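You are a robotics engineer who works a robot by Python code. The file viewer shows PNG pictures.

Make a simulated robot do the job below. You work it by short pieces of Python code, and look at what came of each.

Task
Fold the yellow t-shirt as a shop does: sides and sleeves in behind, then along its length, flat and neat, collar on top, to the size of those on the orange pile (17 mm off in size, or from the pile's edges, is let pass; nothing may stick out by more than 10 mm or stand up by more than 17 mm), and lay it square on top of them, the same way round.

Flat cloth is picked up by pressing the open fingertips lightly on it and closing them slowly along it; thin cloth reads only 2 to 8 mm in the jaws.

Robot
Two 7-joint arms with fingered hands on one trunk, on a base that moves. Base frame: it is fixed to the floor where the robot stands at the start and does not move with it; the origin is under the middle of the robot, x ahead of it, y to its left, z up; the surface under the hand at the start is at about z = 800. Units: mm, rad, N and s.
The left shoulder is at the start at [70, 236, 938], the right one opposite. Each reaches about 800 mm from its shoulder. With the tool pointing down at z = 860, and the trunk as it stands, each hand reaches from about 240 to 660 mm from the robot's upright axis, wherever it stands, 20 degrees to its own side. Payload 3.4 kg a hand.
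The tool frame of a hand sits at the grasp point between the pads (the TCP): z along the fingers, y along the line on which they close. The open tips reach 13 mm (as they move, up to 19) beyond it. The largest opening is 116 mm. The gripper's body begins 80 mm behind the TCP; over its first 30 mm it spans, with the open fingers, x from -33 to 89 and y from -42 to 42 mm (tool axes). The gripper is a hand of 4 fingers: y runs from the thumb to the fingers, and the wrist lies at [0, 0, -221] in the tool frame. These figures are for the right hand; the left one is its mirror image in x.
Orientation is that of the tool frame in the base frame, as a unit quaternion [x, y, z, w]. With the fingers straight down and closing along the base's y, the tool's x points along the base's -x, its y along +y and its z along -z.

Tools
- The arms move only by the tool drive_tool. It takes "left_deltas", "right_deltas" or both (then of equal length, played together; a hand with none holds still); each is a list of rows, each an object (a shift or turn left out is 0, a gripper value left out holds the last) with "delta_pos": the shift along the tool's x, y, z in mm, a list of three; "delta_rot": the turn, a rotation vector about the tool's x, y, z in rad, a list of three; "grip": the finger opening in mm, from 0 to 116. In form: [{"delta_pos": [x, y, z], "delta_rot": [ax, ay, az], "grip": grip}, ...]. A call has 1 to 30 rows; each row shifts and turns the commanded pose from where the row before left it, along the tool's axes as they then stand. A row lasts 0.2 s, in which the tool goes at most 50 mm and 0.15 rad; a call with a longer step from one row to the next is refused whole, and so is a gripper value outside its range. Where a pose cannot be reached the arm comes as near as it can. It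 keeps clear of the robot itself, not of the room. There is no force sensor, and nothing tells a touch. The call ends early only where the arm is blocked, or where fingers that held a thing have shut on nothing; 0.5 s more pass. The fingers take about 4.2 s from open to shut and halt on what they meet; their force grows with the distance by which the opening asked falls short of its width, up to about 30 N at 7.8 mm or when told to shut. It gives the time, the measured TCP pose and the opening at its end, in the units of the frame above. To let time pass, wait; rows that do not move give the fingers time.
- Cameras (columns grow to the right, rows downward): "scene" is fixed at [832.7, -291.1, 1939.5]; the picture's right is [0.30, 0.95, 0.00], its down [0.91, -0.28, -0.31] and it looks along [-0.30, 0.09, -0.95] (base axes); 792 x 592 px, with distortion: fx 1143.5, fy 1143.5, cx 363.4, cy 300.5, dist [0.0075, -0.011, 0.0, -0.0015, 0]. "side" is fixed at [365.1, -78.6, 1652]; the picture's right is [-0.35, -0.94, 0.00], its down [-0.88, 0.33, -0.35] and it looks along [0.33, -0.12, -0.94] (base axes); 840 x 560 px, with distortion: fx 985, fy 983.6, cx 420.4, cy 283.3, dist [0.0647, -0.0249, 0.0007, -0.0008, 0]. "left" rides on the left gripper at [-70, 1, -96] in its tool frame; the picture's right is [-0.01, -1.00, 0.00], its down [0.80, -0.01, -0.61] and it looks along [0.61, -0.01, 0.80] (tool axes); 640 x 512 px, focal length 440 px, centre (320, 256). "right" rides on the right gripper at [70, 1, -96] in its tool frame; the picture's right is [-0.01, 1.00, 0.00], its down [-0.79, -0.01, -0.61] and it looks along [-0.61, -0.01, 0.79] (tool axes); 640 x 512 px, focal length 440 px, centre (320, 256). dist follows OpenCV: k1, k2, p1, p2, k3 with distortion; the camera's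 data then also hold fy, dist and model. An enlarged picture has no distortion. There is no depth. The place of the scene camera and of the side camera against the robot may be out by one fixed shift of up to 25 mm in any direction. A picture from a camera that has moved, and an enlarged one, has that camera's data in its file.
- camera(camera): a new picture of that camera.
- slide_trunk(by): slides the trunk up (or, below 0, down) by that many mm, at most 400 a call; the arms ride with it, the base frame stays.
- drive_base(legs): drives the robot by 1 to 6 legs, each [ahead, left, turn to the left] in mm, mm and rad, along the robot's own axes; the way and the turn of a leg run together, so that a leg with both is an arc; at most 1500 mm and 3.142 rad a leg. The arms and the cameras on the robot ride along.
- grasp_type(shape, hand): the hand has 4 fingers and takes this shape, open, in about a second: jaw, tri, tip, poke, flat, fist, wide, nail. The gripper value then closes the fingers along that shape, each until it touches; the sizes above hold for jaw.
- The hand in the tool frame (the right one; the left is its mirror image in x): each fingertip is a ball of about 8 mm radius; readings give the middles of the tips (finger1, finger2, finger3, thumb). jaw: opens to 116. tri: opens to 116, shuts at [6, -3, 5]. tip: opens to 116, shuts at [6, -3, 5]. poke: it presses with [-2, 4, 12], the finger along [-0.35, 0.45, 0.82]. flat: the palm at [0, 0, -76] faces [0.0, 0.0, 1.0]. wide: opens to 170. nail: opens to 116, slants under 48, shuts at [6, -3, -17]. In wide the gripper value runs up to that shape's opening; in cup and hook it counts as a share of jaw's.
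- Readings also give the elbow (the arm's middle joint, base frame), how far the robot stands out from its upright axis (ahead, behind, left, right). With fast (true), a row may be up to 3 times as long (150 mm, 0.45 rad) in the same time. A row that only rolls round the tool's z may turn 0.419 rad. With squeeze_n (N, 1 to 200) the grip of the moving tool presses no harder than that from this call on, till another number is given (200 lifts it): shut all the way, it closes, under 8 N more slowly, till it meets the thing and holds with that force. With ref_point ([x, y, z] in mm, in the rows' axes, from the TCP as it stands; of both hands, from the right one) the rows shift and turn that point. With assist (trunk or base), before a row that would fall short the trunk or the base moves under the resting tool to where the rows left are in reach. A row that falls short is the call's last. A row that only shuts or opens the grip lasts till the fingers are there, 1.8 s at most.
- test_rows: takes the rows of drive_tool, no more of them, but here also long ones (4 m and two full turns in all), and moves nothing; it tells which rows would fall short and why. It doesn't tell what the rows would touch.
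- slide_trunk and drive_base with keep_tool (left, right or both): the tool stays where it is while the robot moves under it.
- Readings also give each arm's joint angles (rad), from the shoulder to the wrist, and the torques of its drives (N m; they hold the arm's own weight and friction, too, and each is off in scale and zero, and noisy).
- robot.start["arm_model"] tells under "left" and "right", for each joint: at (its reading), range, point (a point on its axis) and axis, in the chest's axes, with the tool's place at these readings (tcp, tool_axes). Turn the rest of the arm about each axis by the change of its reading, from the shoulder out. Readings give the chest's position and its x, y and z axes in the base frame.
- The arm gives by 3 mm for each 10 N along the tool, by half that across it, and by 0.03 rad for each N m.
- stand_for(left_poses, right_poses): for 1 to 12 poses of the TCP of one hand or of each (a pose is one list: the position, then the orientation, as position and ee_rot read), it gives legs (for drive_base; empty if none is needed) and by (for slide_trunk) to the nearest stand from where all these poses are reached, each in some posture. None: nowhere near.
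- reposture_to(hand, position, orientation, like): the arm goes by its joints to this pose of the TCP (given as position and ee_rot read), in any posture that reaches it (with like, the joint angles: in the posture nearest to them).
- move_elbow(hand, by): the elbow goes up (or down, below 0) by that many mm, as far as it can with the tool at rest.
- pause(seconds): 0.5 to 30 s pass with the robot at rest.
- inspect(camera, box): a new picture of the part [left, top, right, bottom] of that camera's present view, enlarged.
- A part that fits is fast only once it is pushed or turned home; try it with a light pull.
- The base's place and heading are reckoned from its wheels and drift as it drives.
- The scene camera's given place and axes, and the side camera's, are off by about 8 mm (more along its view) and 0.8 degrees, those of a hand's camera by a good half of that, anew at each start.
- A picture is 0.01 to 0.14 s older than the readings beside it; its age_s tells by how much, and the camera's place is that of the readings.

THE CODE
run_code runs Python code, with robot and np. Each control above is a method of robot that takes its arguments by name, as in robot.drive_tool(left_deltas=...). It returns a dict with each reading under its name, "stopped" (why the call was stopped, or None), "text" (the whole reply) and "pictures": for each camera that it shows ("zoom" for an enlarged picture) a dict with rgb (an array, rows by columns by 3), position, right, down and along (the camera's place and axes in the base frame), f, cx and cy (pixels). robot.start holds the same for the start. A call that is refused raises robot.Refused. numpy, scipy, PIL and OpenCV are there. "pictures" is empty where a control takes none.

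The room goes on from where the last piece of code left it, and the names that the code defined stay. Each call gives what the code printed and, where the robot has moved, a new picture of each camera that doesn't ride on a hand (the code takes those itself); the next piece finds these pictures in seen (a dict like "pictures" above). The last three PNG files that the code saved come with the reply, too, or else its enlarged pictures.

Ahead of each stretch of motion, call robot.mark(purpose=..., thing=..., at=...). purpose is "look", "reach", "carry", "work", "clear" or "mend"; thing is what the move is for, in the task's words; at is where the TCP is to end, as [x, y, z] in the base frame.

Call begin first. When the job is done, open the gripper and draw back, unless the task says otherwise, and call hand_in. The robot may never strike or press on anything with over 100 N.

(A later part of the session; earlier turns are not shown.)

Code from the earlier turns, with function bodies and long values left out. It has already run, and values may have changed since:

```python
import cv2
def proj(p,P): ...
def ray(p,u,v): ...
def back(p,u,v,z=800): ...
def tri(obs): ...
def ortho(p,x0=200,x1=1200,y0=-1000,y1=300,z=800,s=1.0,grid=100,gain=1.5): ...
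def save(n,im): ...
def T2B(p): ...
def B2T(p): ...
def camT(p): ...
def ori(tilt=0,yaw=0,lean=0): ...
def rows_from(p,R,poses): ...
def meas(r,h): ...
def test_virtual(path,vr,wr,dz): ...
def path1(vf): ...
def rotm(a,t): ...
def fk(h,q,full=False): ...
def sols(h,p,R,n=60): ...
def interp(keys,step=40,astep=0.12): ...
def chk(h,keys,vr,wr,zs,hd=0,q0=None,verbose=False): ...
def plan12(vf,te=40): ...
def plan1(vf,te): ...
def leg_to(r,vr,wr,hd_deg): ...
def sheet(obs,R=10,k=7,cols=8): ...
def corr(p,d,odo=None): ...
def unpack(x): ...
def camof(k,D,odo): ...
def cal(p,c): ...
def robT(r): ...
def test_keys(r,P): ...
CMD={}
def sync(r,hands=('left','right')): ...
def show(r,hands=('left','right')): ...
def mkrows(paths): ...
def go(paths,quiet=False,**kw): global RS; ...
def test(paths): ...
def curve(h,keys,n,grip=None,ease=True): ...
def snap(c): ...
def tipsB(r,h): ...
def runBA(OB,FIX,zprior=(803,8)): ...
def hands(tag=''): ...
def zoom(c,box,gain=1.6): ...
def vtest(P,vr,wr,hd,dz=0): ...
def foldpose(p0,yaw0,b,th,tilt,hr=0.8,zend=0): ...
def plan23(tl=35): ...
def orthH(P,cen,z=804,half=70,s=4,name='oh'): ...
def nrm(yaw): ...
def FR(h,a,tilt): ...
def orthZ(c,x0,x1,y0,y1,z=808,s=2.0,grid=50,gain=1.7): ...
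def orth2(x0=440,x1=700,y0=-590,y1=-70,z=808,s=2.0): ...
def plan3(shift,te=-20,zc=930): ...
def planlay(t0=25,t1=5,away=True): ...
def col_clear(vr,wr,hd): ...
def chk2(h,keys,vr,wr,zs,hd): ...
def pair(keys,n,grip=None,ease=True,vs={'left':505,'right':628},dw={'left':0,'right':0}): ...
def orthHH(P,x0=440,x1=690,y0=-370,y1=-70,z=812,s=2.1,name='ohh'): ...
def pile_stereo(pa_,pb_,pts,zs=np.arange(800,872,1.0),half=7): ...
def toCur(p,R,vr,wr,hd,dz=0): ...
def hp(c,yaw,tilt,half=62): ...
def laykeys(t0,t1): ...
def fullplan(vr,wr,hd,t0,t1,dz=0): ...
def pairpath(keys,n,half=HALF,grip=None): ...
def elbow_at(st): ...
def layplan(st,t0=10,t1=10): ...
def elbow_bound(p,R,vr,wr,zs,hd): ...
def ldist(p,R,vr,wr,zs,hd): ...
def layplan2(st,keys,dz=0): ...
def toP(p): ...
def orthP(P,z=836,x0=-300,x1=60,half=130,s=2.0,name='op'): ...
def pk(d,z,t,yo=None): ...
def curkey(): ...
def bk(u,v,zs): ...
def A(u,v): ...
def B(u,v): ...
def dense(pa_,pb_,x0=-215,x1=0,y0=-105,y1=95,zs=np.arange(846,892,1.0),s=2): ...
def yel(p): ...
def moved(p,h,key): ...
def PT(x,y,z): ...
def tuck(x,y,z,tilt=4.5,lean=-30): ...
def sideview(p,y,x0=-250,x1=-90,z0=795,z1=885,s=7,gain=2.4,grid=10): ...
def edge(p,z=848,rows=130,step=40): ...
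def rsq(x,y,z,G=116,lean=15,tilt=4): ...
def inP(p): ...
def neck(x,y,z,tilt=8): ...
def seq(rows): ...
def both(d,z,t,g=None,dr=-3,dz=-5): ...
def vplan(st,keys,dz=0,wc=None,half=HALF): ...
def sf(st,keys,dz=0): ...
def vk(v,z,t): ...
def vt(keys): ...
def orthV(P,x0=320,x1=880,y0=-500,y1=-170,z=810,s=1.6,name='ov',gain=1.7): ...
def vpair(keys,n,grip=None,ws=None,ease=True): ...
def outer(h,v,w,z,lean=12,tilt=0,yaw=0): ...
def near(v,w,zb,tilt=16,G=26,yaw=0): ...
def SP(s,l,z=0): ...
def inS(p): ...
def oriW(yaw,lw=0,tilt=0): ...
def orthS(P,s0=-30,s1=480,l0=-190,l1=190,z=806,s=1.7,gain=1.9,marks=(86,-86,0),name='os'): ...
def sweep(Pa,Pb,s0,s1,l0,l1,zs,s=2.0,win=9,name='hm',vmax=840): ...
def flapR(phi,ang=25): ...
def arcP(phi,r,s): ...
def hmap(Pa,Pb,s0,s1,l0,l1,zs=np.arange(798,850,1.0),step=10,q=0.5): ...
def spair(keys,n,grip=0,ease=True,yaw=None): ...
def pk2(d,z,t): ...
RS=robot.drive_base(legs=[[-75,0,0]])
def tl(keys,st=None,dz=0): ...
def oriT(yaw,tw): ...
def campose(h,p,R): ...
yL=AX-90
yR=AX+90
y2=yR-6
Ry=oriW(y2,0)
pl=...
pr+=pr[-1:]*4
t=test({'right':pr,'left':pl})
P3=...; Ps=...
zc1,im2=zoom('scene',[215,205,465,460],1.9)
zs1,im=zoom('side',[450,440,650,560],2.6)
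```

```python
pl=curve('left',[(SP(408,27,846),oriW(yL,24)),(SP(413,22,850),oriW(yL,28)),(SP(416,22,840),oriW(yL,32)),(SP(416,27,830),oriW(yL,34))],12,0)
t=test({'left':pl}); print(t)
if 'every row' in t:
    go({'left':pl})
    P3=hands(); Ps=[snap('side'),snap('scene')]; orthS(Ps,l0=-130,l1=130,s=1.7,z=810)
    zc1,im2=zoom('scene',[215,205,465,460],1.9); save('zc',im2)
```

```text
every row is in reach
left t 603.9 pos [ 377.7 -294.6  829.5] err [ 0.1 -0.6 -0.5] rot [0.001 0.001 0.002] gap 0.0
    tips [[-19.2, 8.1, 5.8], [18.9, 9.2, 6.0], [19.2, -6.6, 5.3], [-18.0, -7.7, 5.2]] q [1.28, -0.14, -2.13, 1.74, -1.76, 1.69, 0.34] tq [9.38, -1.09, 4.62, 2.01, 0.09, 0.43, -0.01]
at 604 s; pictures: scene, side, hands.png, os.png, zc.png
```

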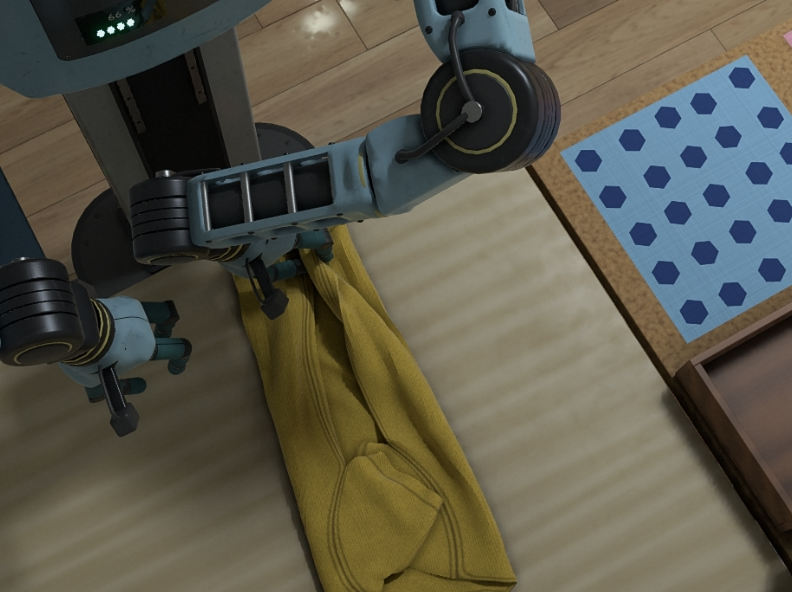

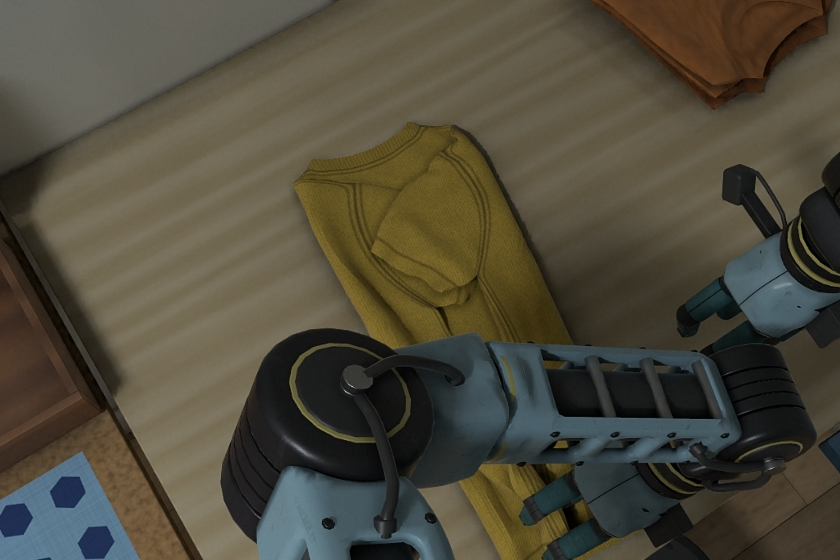

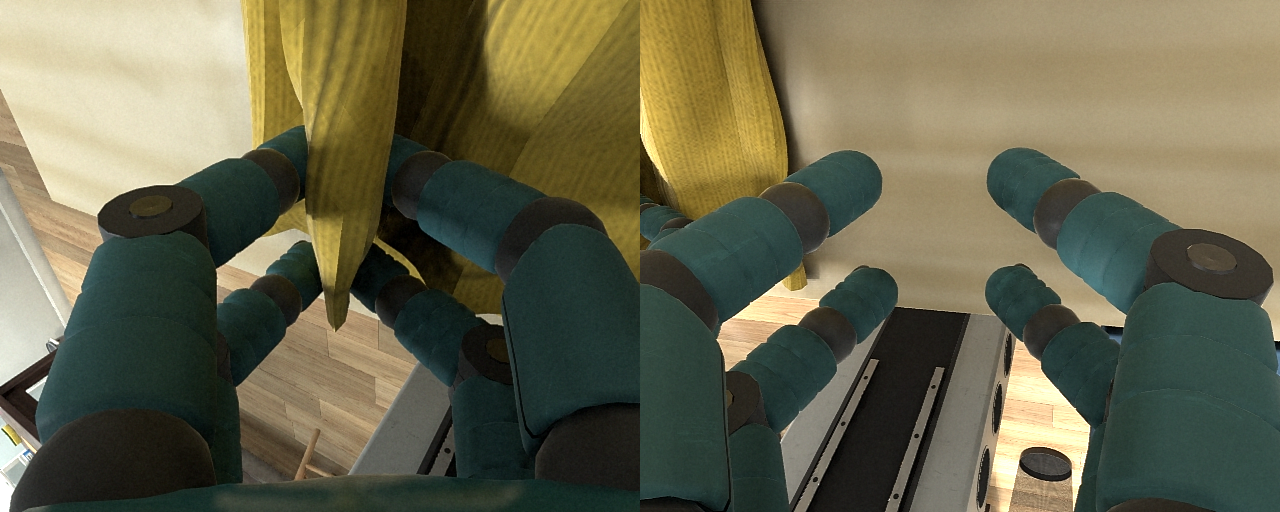

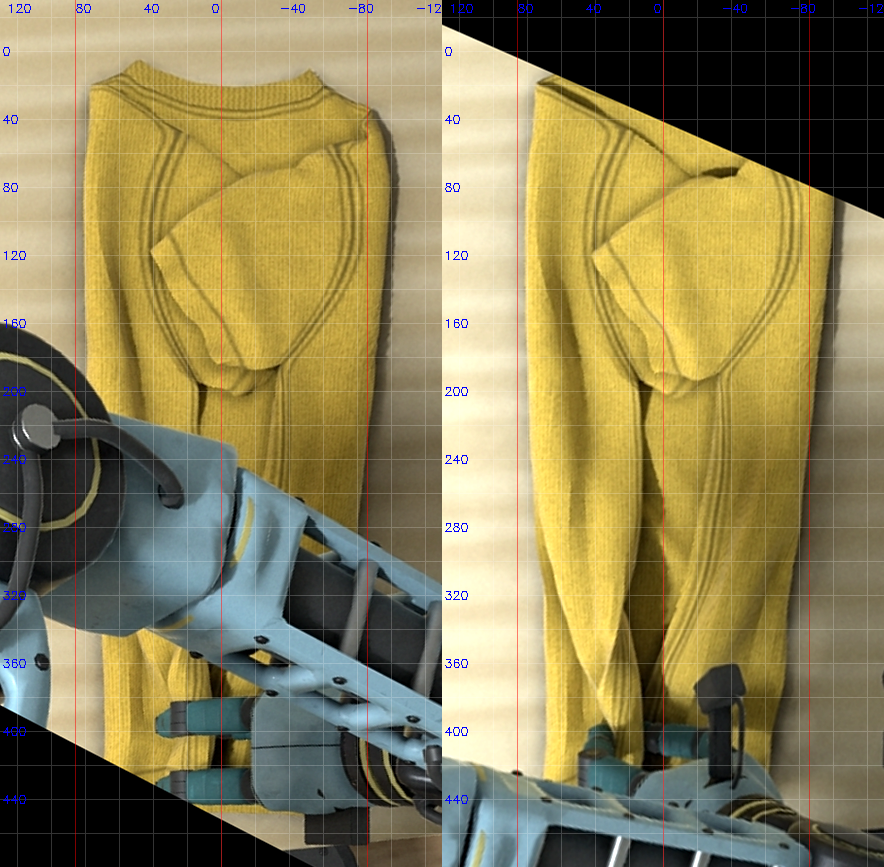

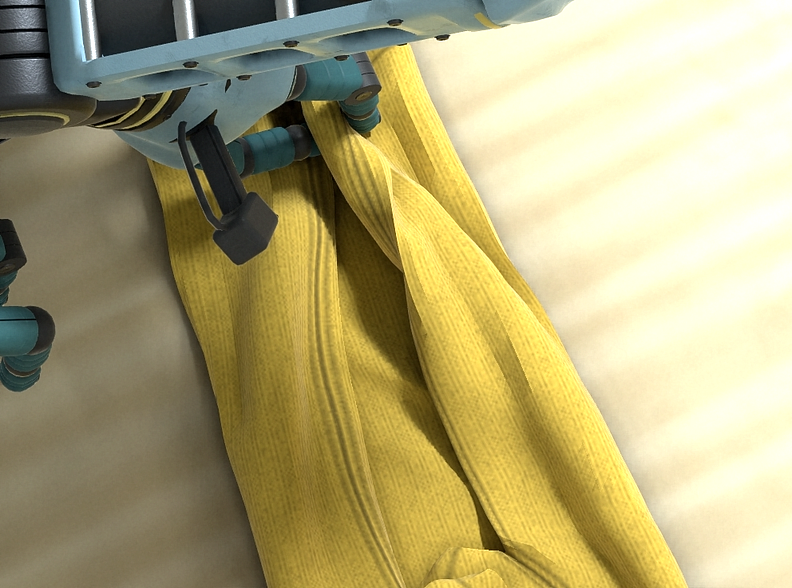

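```python
R34=oriW(yL,34)
pl=[(SP(s,l,z),oriW(yL,lw),g) for s,l,z,lw,g in ((413,27,830,34,0),(411,28,830,34,0),(410,29,831,34,24),(410,30,833,34,24),(410,31,835,34,24),(410,30,836.5,34,24),(410,25,837,34,24),(410,17,838,33,24),(410,7,839,32,24),(410,-3,841,30,24),(410,-12,845,27,24),(409,-17,853,23,24),(407,-16,865,18,24))]
t=test({'left':pl}); print(t)
if 'every row' in t:
    go({'left':pl})
    P3=hands(); Ps=[snap('side'),snap('scene')]; orthS(Ps,l0=-130,l1=130,s=1.7,z=810)
    zc1,im2=zoom('scene',[215,205,465,460],1.9); save('zc',im2)
```

```text
every row is in reach
left t 607.1 pos [ 383.7 -338.   865.1] err [ 0.6 -0.4  0.1] rot [-0.003 -0.002  0.001] gap 22.1
    tips [[-18.6, 20.0, 4.9], [19.3, 20.1, 5.2], [18.7, -18.9, 5.4], [-18.3, -19.6, 4.8]] q [1.36, -0.03, -1.99, 1.91, -1.81, 1.56, 0.35] tq [9.14, -1.53, 5.11, 1.47, 0.18, 0.39, -0.05]
at 607 s; pictures: scene, side, hands.png, os.png, zc.png
```

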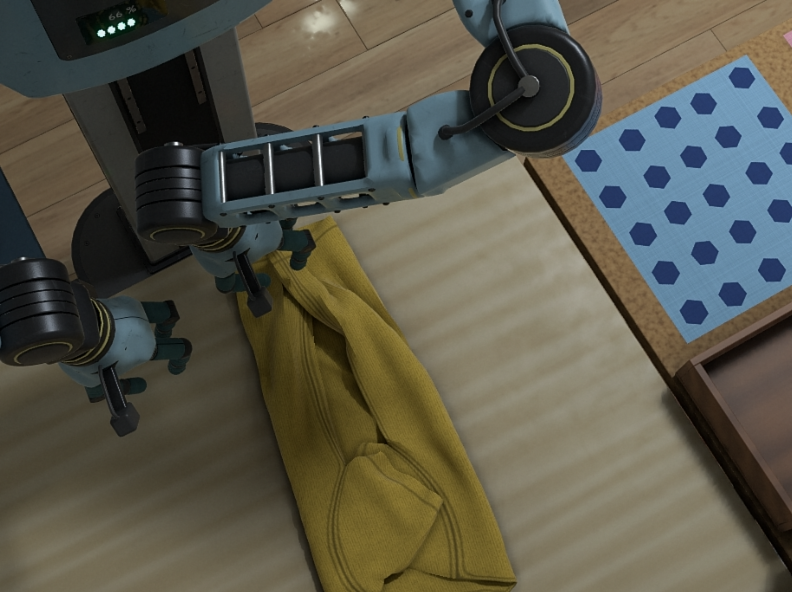

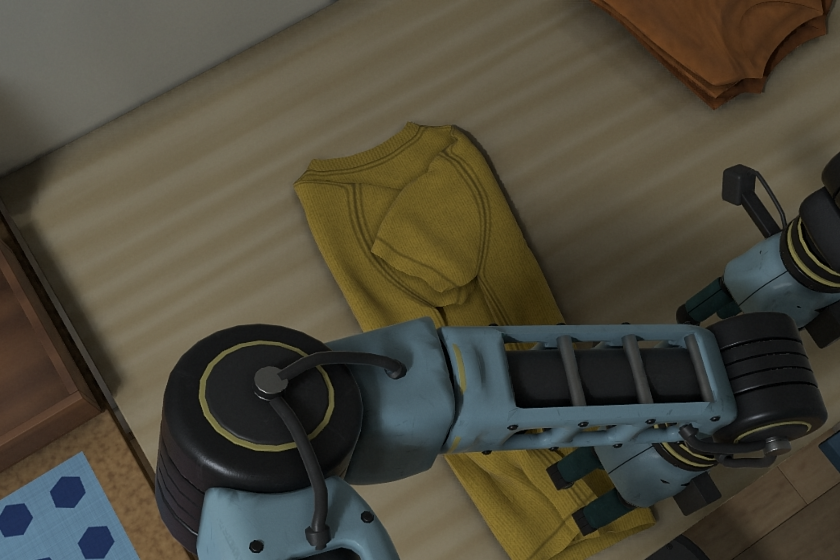

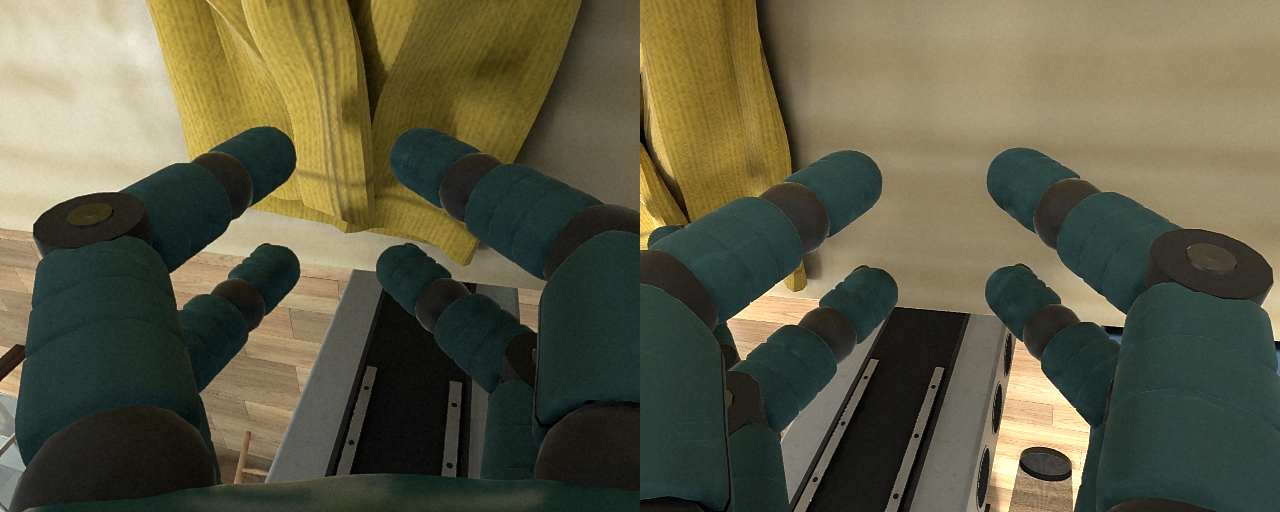

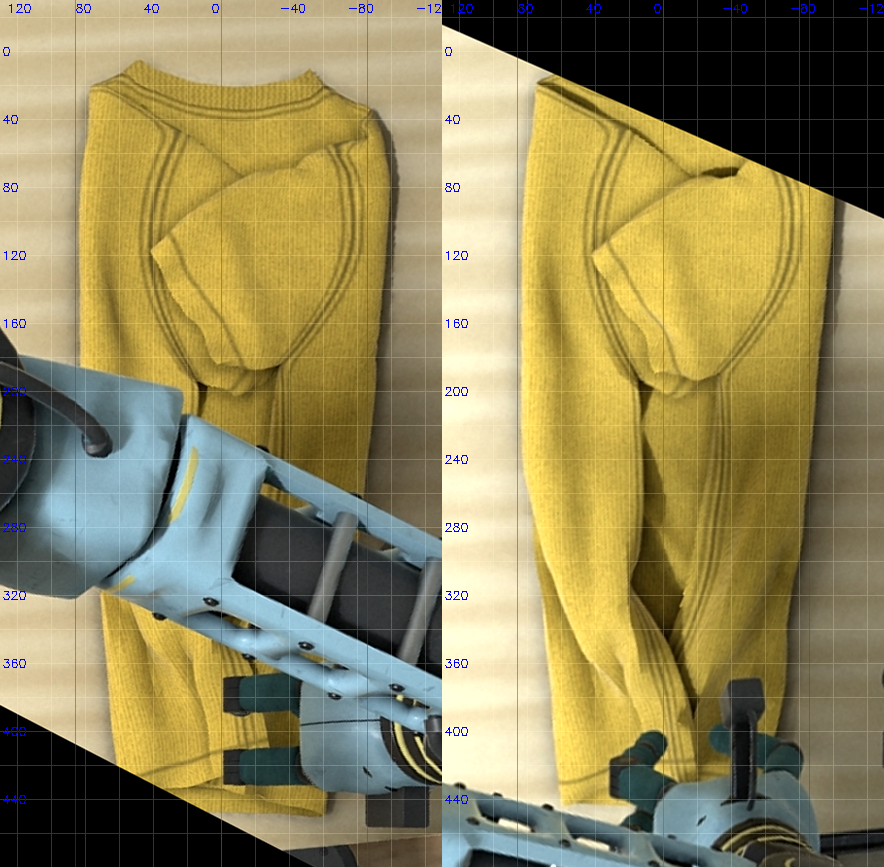

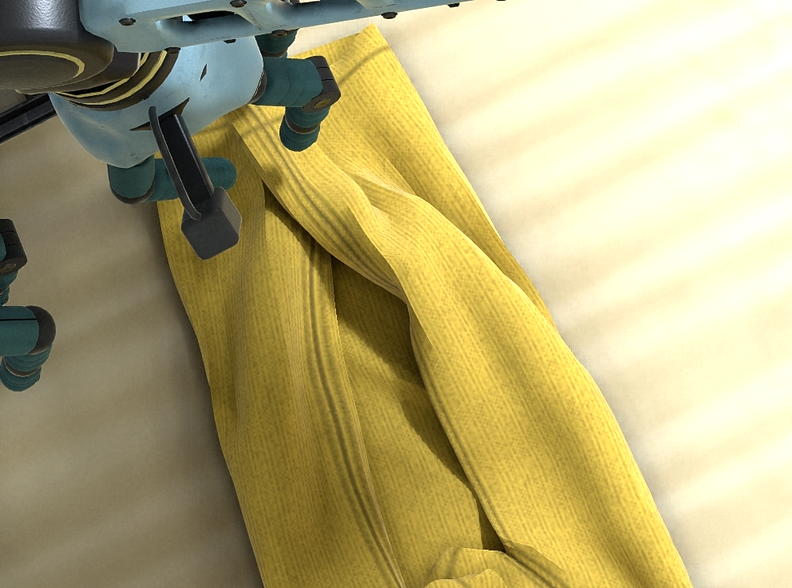

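```python
robot.mark(purpose='mend',thing='yellow t-shirt, smooth the ridge in the left flap',at=T2B(SP(325,40,835)).tolist())
pl=curve('left',[(SP(375,8,884),oriW(yL,8)),(SP(325,35,888),oriW(yL,0))],9,30)
t=test({'left':pl}); print(t)
if 'every row' in t:
    go({'left':pl})
    L_=snap('left'); save('l',cv2.resize(np.clip(L_['rgb']*1.6,0,255).astype(np.uint8),None,fx=1.4,fy=1.4))
    ZS,is_=zoom('side',[370,260,680,560],2.2); save('zb',is_)
    ZC,ic=zoom('scene',[215,205,465,460],1.9)
    orthS([ZS,ZC,L_],s0=190,s1=460,l0=-100,l1=100,z=820,s=2.1,gain=1.8,marks=(72,-72,0))
    hmap(L_,ZC,270,445,-80,91,zs=np.arange(800,856,1.0),step=10)
```

```text
every row is in reach
left t 609.4 pos [ 469.3 -293.6  887.4] err [ 0.4 -0.1 -0.6] rot [ 0.002 -0.    -0.001] gap 28.2
    tips [[-18.7, 23.7, 4.8], [19.4, 23.5, 5.4], [18.5, -23.3, 5.1], [-17.8, -23.1, 4.5]] q [1.46, 0.46, -1.92, 2.07, -1.86, 1.28, -0.0] tq [11.23, -0.43, 5.5, 1.46, -0.18, 0.03, 0.0]
       91   81   71   61   51   41   31   21   11    1   -9  -19  -29  -39  -49  -59  -69  -79
 270    .    .    .    .    .    .    .    .    .    .    .    .    .    .    .    .    .    .
 280    .    .    .    .    .    .    .    .    .    .    .    .    .    .    .    .    .    .
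 290    .    .    .    .    .    .    .    7    7    .    .    .    .    .    .    .    .    .
 300   33   35   55    .    .    .   13   10    9    .    0    0    0    .    .    .    8    5
 310    0    .   55    .    .    .   16   16   15    .    .    0    1    .    .    9    8    6
 320    .    .    .    .    .    .    .    .    .    .    .    0    1    .    .    8    .    6
 330    .    .    .    .    .    .    .    .    .    .    .    .    .    .    .    7    .    .
 340    .    .    .    .    .    .    .    .    .    .    .    .    .    .    .    .    .    .
 350    .    .    .    .    .    .    .    .    .    .    .    .    .    .    .    .    .    .
 360    .    .    .    .    .    .    .    .    .    .   12    .    .    .    .    .    .    .
 370    .    .    .    .    .    .    .    .    .    .    .    .    .    .    .    .    .    .
 380    .    .    .    .    .    .    .    .    .    .    .    .    .    .    .    .   22    .
 390    .    .    .    .    .    .    .    .    .    .    .    .    .    .    .    .   36    .
 400    .    .    .    .    .    .    .    .    8    .    .    .    .    .    .    .    .    .
 410    .    .    .   53   55    .    .    .    .    .    .    .    .    .    .    8    .    .
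 420    .    .   54   54    .   13    .    .   49    .    .    .    .    .    .    .    .    .
 430    .    .    .    .   15   13    .    .    .    .    .    .    .    .    .    .    .    .
 440    .    .    .    .    .    .    .    .    .    0    .    .    .    .    .    .    .    .
at 609 s; pictures: scene, side, l.png, zb.png, os.png
```

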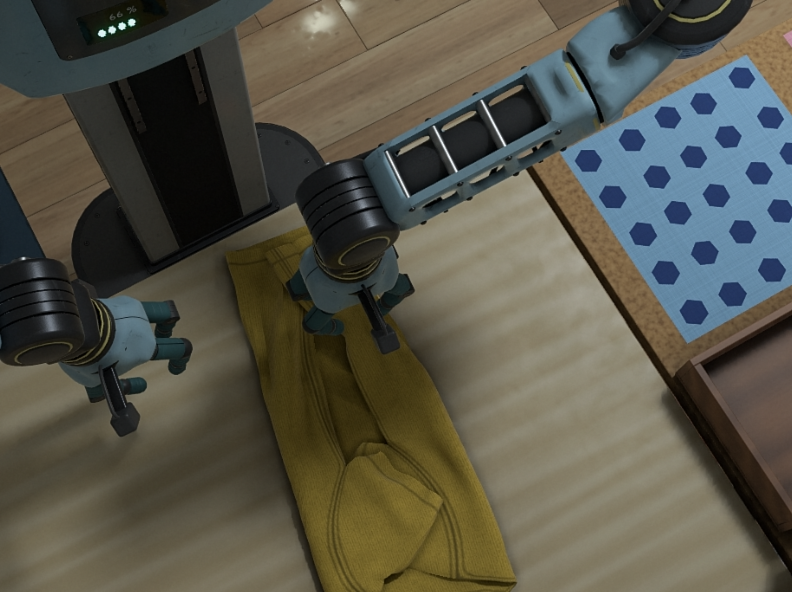

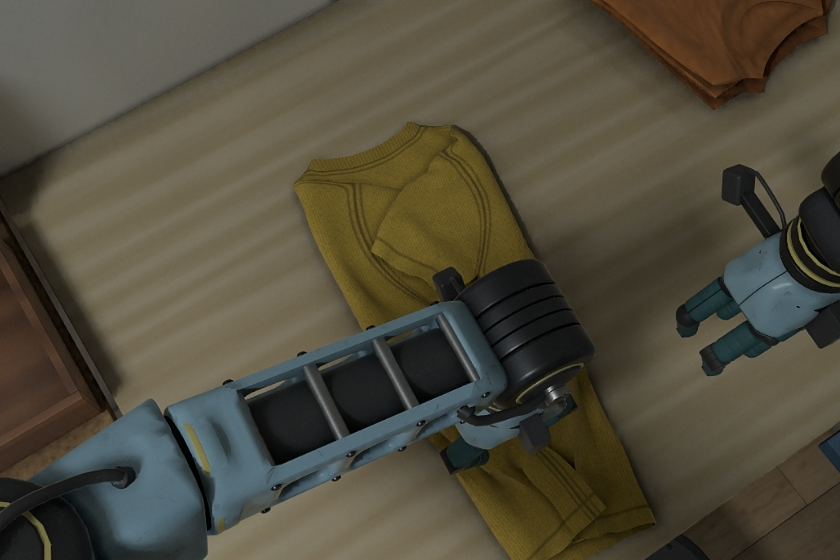

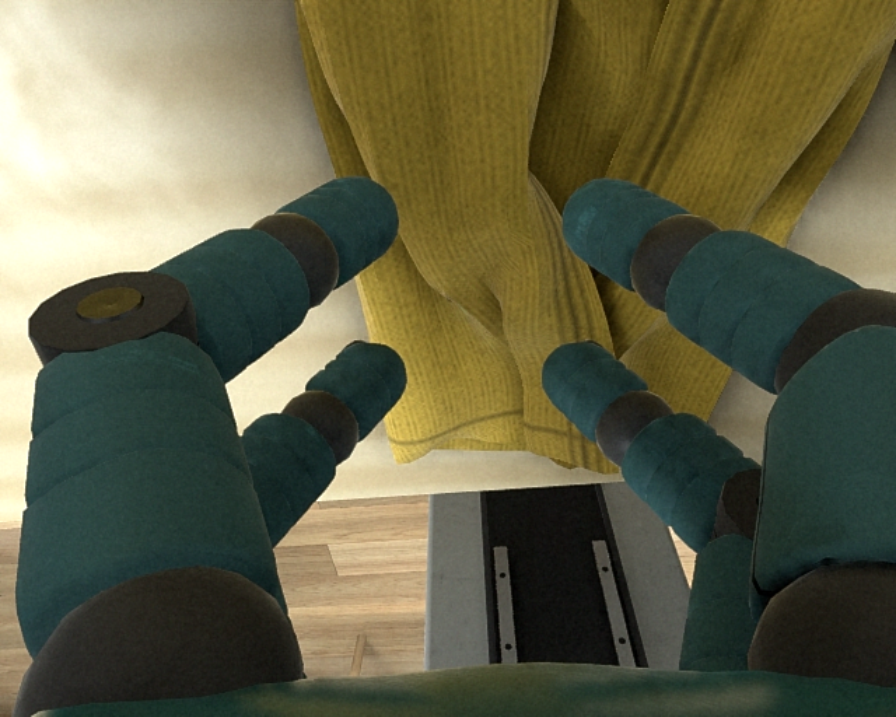

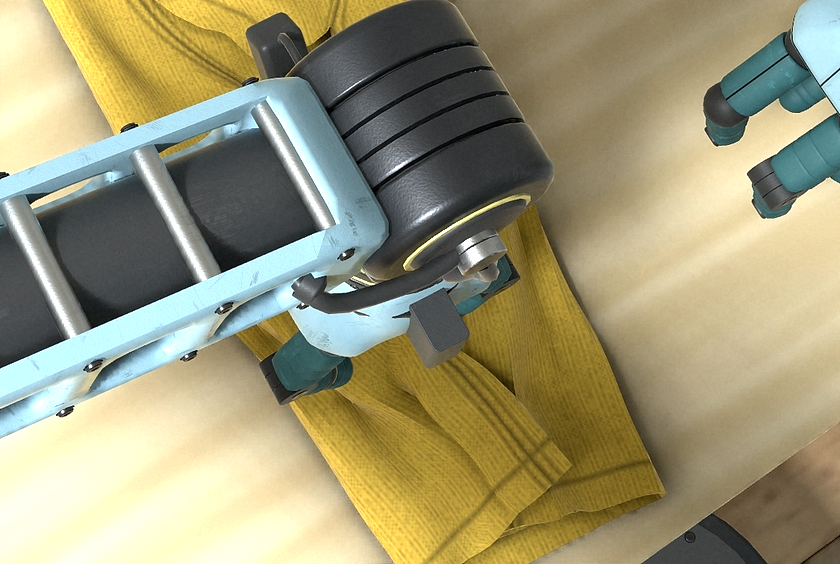

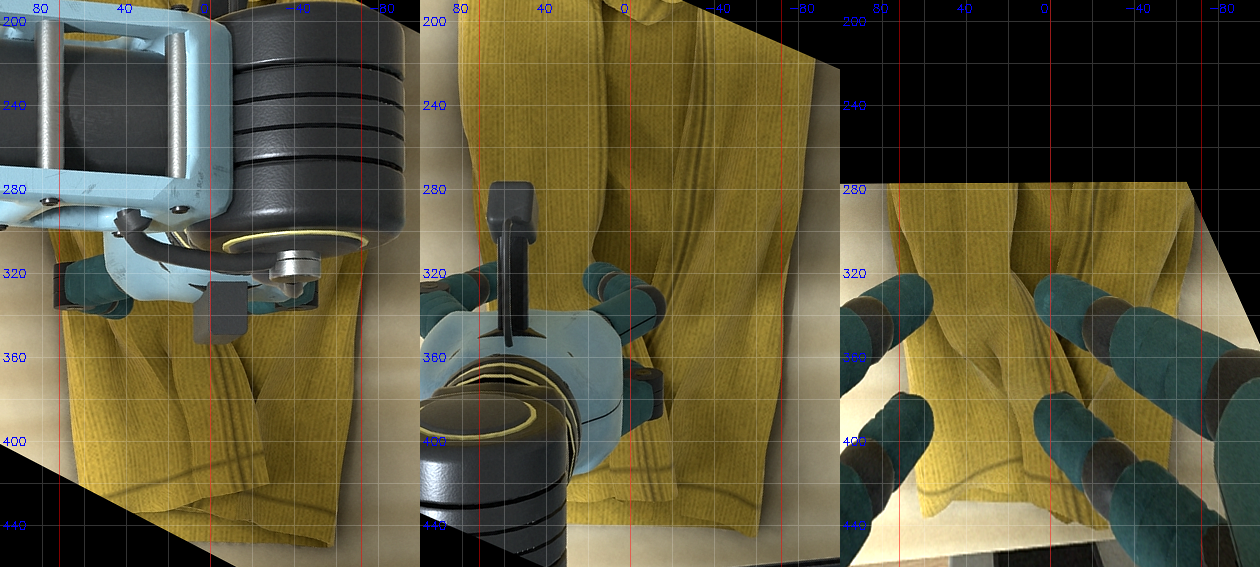

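```python
for nm,a_,b_ in (('cusp',(377,127),(409,302)),('fold end',(360,240),(352,178)),('crease start',(345,200),(392,232)),('hem left corner',(286,330),(378,27)),('cross flaps',(441,258),(266,182))):
    p,e=tri([(L_,*a_),(zc1,*b_)]); print(nm,inS(p),p[2].round(0),round(e[0],1))
hmap(L_,zc1,275,440,-70,81,zs=np.arange(800,856,1.0),step=10,q=0.4)
hmap(L_,P3['left'],345,440,-70,81,zs=np.arange(800,856,1.0),step=10,q=0.4)
```

```text
cusp [308.9  19.9] 839.0 4.1
fold end [375.3  20.9] 818.0 1.2
crease start [341.   27.8] 836.0 4.2
hem left corner [437.4  59.5] 818.0 0.2
cross flaps [387.4 -17.5] 819.0 1.1
       81   71   61   51   41   31   21   11    1   -9  -19  -29  -39  -49  -59  -69
 275   55    .    .    .    .    .    .    .    .    .   48    .    .    .    .    .
 285   55    .    .    .    .    .    .    .    .    .    .    .    .    .    .   20
 295   48    .    .    .    .   29    7    7    .    .    0    0    0    .    .    9
 305   30    .    .    .   11   23   18   15    .    0    0    0   45    .    9    9
 315   11    .    .   47    .   20   21    .    .    .    0    1   19    .    9    9
 325    .    .   28   21    .    .    .    0    0    .    1    2    .    .    9    9
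 335    .    .    5    0    .    .    .    0    0    .    .    .    .    .    .    .
 345    .    .    .    .   50    .    .    0    .    .    .    .    .    .    .    .
 355    .    .    .    .    .    .    .    .   13   11    .    .    .    .    .    .
 365    .    .    .    .    .    .   10   18   17   15   15    .    .    .    .    .
 375   32    .    .    .    .    .    6    .   17   16   16    .    .    .    .    .
 385    .    .    .    .    .    .    .    .    .    .   18    .    .    .    .    .
 395    .    .    .    .    .    .    .    .    .    .    .    .    .    .    .    .
 405    .    .    .    .    .   19    .    .    .    .    .    .    .    .    .    .
 415    .    .    .    .    .    .    .    .    .   52    .    .    .    .    .    .
 425    .    .   41   17   15    .    .    .   13    .    .    .    .    .    .    .
 435   39    .    .   34    .   11    .    .    .    .    .    .    .    .    .    .
       81   71   61   51   41   31   21   11    1   -9  -19  -29  -39  -49  -59  -69
 345    .    .    .    .    .    .    .    .    .    .    .    .    .    .    .   52
 355   12    .    .    .    .    .    .    .    .    .    .    .    .    .    .    .
 365   13    .    .    .    .    .    .    .    .   28   29    .    .    .    .    .
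 375    .    .    .    .   12   23   25    .    .    .   27    .    .    .    .    .
 385    .    .    .    .   13    .   22    .    .    .    .    .    .    .   49    .
 395    .    .    .    .   35   36   37    .    .    .   48    .    .    .    .    .
 405    .    .    .   33   34    .    .   22    .    .    .    .    .    .    .    .
 415   55   55    .   32    .    .    .    .    .    .    .    .    .    .    .    .
 425   55    .    .    .    .    .    .    .    .    .    .    .    .    .    .    .
 435   54    .    .    .    0    1    .    .    .    .    .    .    .    .    .    .
at 609 s; pictures: none, as the robot has not moved
```

```python
orthS([L_,zc1,P3['left']],s0=270,s1=450,l0=-45,l1=90,z=828,s=3.1,gain=1.7,marks=(0,))
```

```text
at 609 s; pictures: os.png
```

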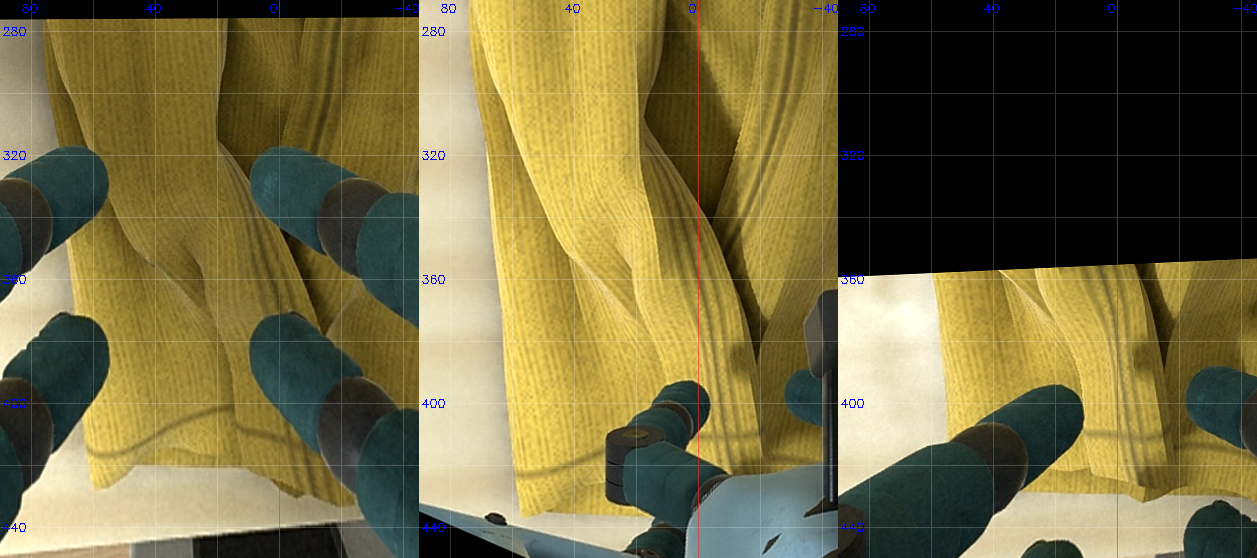

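```python
RLs=oriW(yL+14,0)
robot.mark(purpose='mend',thing='yellow t-shirt, take the left side seam to lay its flap looser',at=T2B(SP(371,2,828)).tolist())
pl=curve('left',[(SP(358,10,868),oriW(yL+10,0)),(SP(371,2,842),RLs),(SP(371,2,828),RLs)],11,26)
t=test({'left':pl}); print(t)
if 'every row' in t:
    go({'left':pl}); L_=snap('left'); save('l',cv2.resize(np.clip(L_['rgb']*1.6,0,255).astype(np.uint8),None,fx=1.4,fy=1.4))
    Rr=zoom('right',[0,60,200,300],1.6); save('r',Rr[1])
```

```text
every row is in reach
left t 612.0 pos [ 420.8 -323.2  827.7] err [ 0.4 -0.6 -0.3] rot [ 0.004  0.002 -0.001] gap 26.1
    tips [[-18.8, 21.3, 4.9], [19.8, 20.9, 5.2], [19.1, -21.1, 4.7], [-17.8, -21.2, 5.1]] q [1.29, 0.31, -1.99, 2.01, -2.05, 1.25, 0.4] tq [9.79, -1.48, 4.96, 2.14, -0.21, -0.02, -0.03]
at 612 s; pictures: scene, side, l.png, r.png
```

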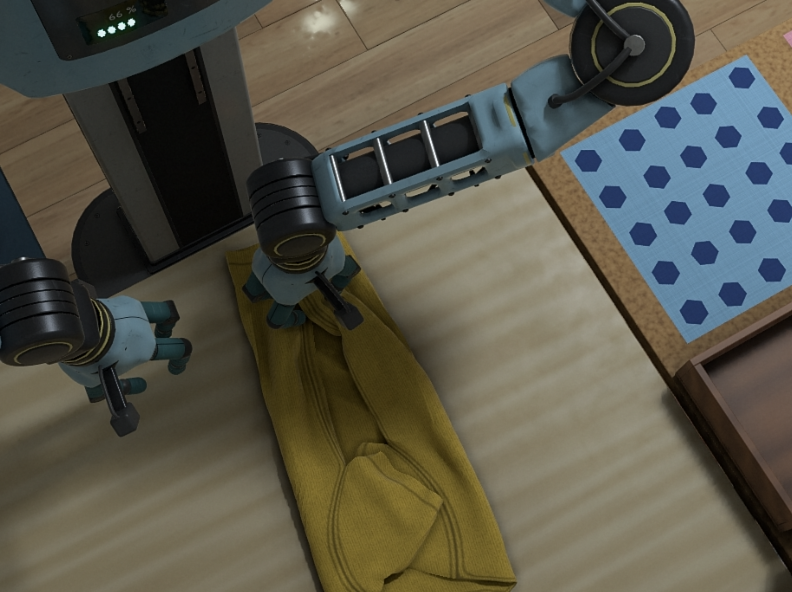

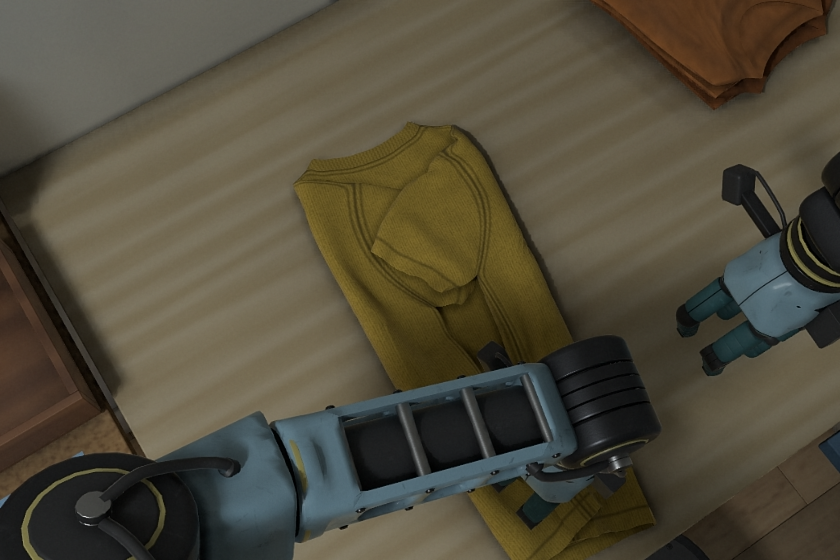

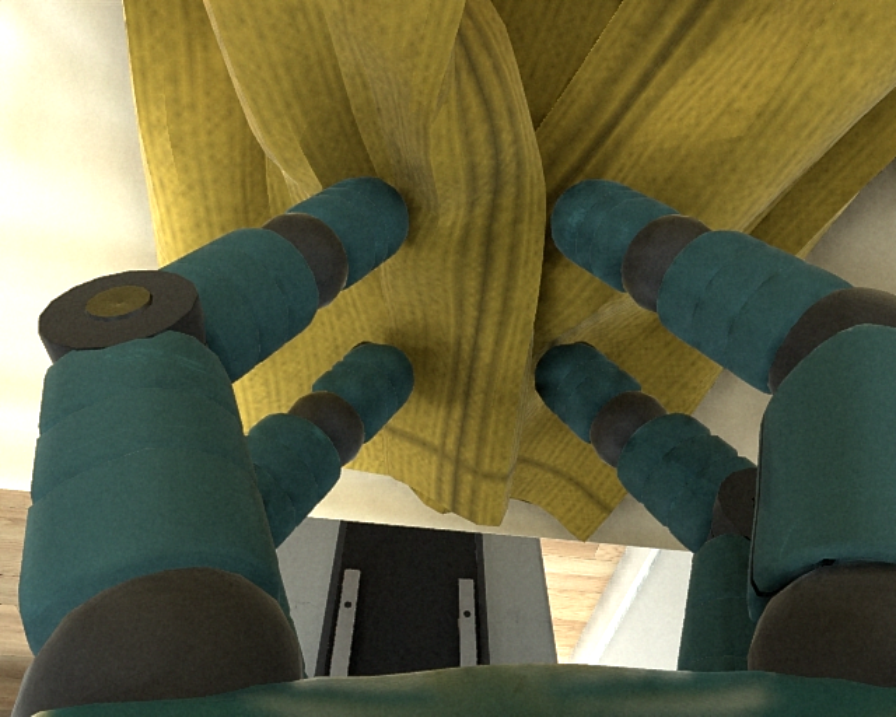

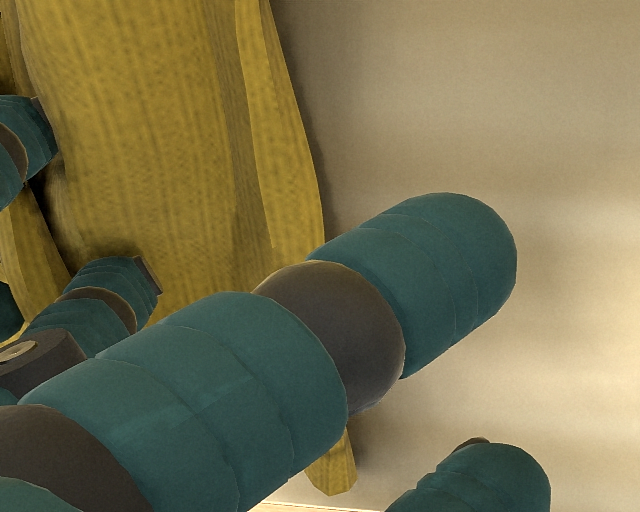

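```python
p,R=CMD['left']
pl=[(p+[0,0,-1.5],R,26)]+[(p+[0,0,-1.6-0.05*i],R,0) for i in range(1,9)]
go({'left':pl},quiet=True); show(RS,['left'])
L_=snap('left'); save('l',cv2.resize(np.clip(L_['rgb']*1.6,0,255).astype(np.uint8),None,fx=1.4,fy=1.4))
```

```text
left t 615.2 pos [ 421.2 -322.6  826.2] err [ 0.8 -0.   0.2] rot [ 0.004  0.002 -0.001] gap 0.0
    tips [[-19.1, 7.8, 6.1], [19.5, 8.1, 5.8], [19.5, -7.5, 6.6], [-18.5, -6.5, 6.3]] q [1.28, 0.31, -1.99, 2.0, -2.06, 1.25, 0.4] tq [10.09, -0.96, 4.82, 2.64, -0.04, 0.1, 0.01]
at 615 s; pictures: scene, side, l.png
```

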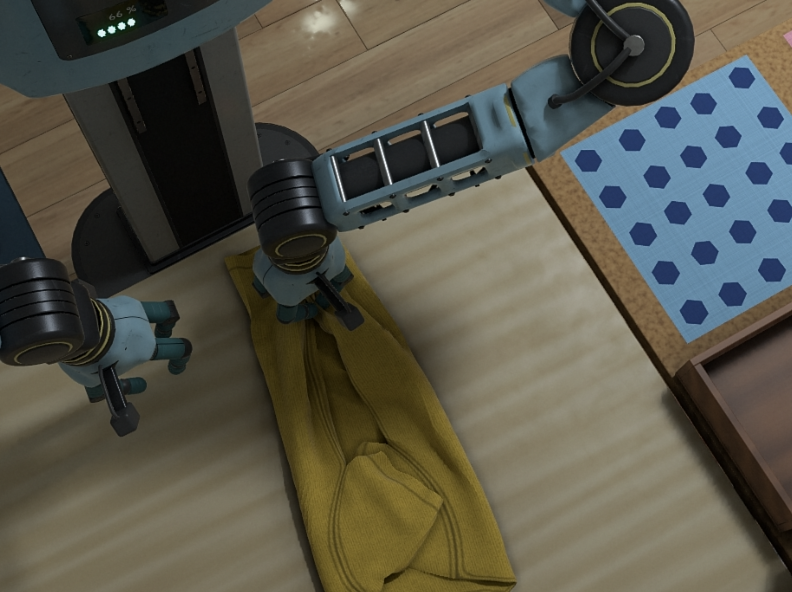

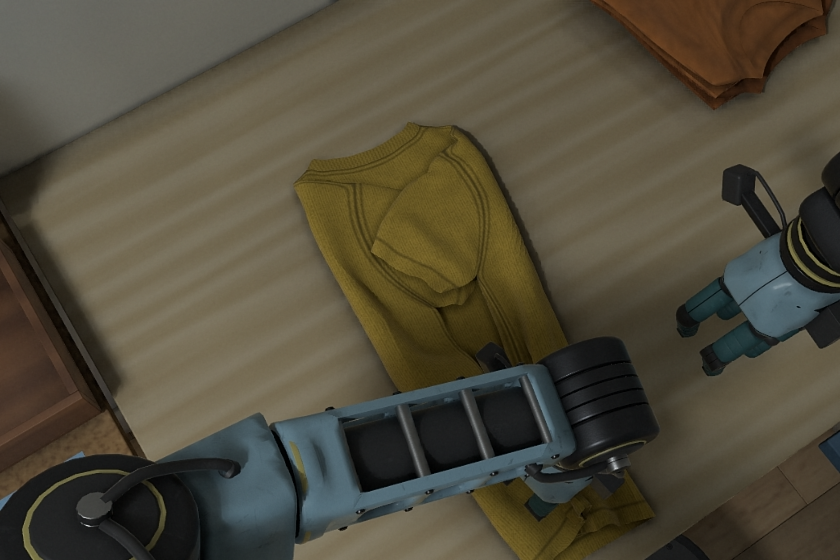

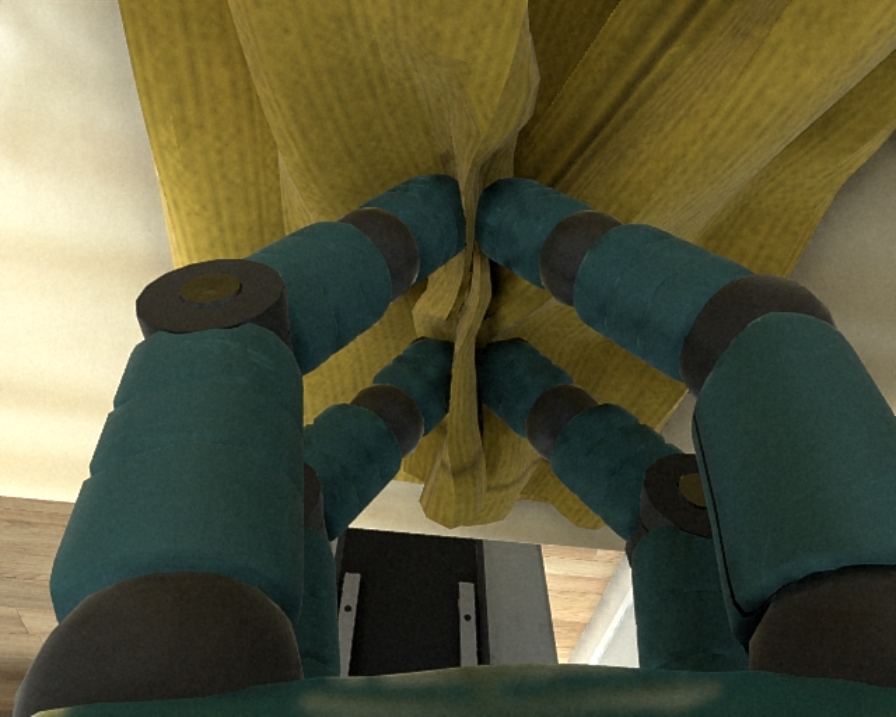

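```python
robot.mark(purpose='mend',thing='yellow t-shirt, lift the left flap and lay it looser',at=T2B(SP(386,24,828)).tolist())
pl=curve('left',[(SP(372,8,838),oriW(yL+12,0)),(SP(376,24,854),oriW(yL+7,0))],6,0)
go({'left':pl})
P3=hands(); zc1,im2=zoom('scene',[215,205,465,460],1.9); save('zc',im2)
```

```text
left t 616.9 pos [ 417.7 -300.5  853.6] err [ 0.4 -0.2 -0.4] rot [0.    0.002 0.002] gap 0.0
    tips [[-19.1, 7.8, 6.1], [19.5, 8.1, 5.8], [19.5, -7.5, 6.6], [-18.5, -6.5, 6.3]] q [1.36, 0.41, -1.99, 2.14, -2.02, 1.27, 0.29] tq [10.21, -0.81, 4.82, 2.41, -0.07, 0.02, -0.03]
at 618 s; pictures: scene, side, hands.png, zc.png
```

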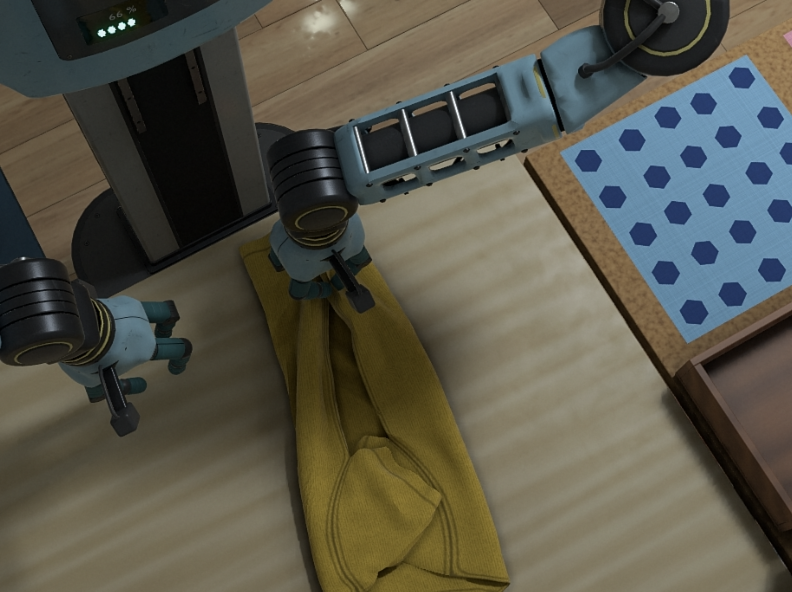

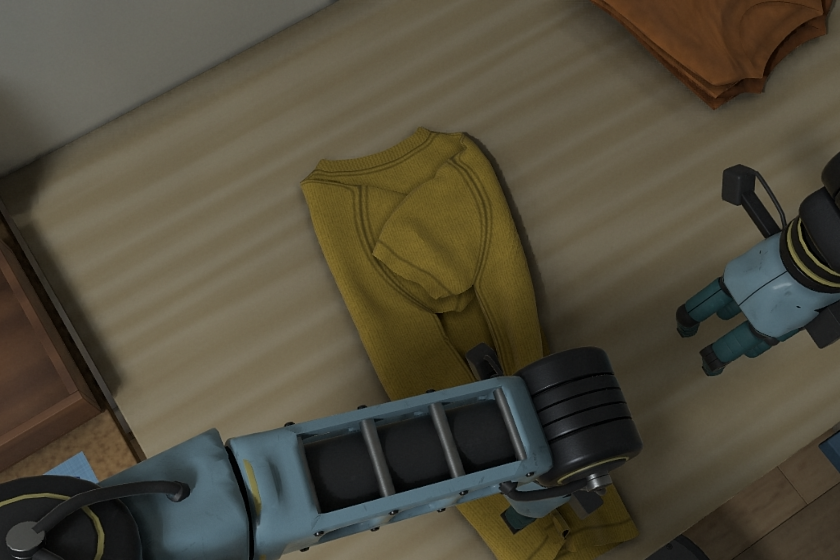

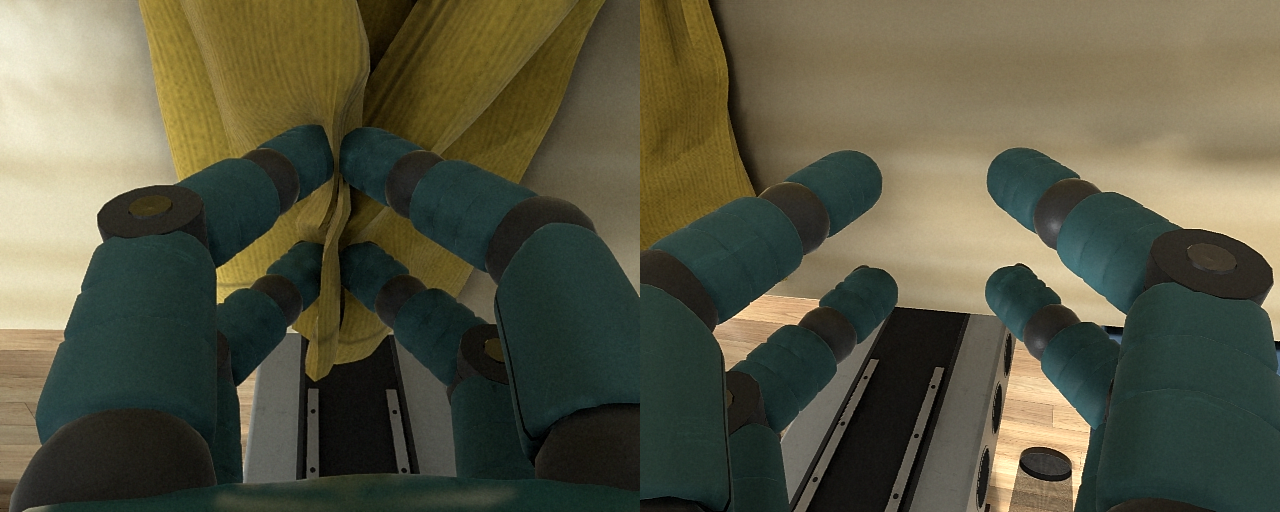

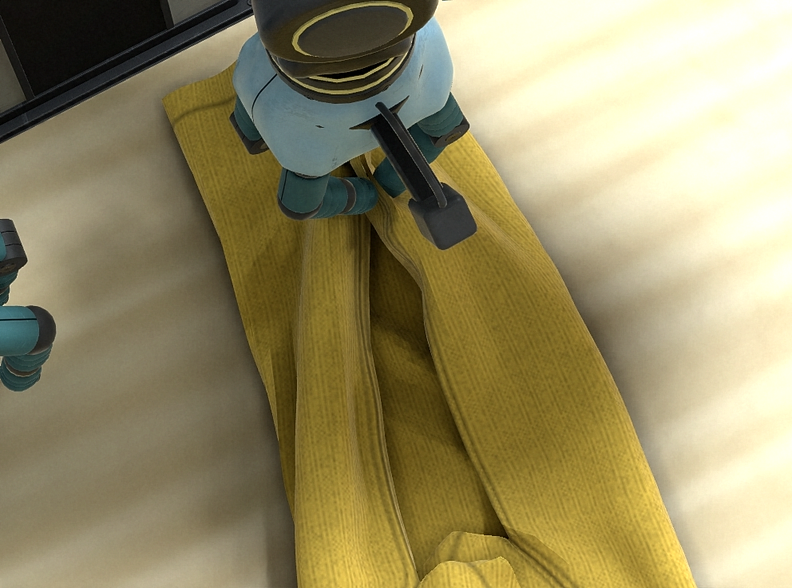

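```python
Ps=[snap('side'),snap('scene')]; orthS(Ps,l0=-130,l1=130,s=1.7,z=810)
```

```text
at 622 s; pictures: os.png
```

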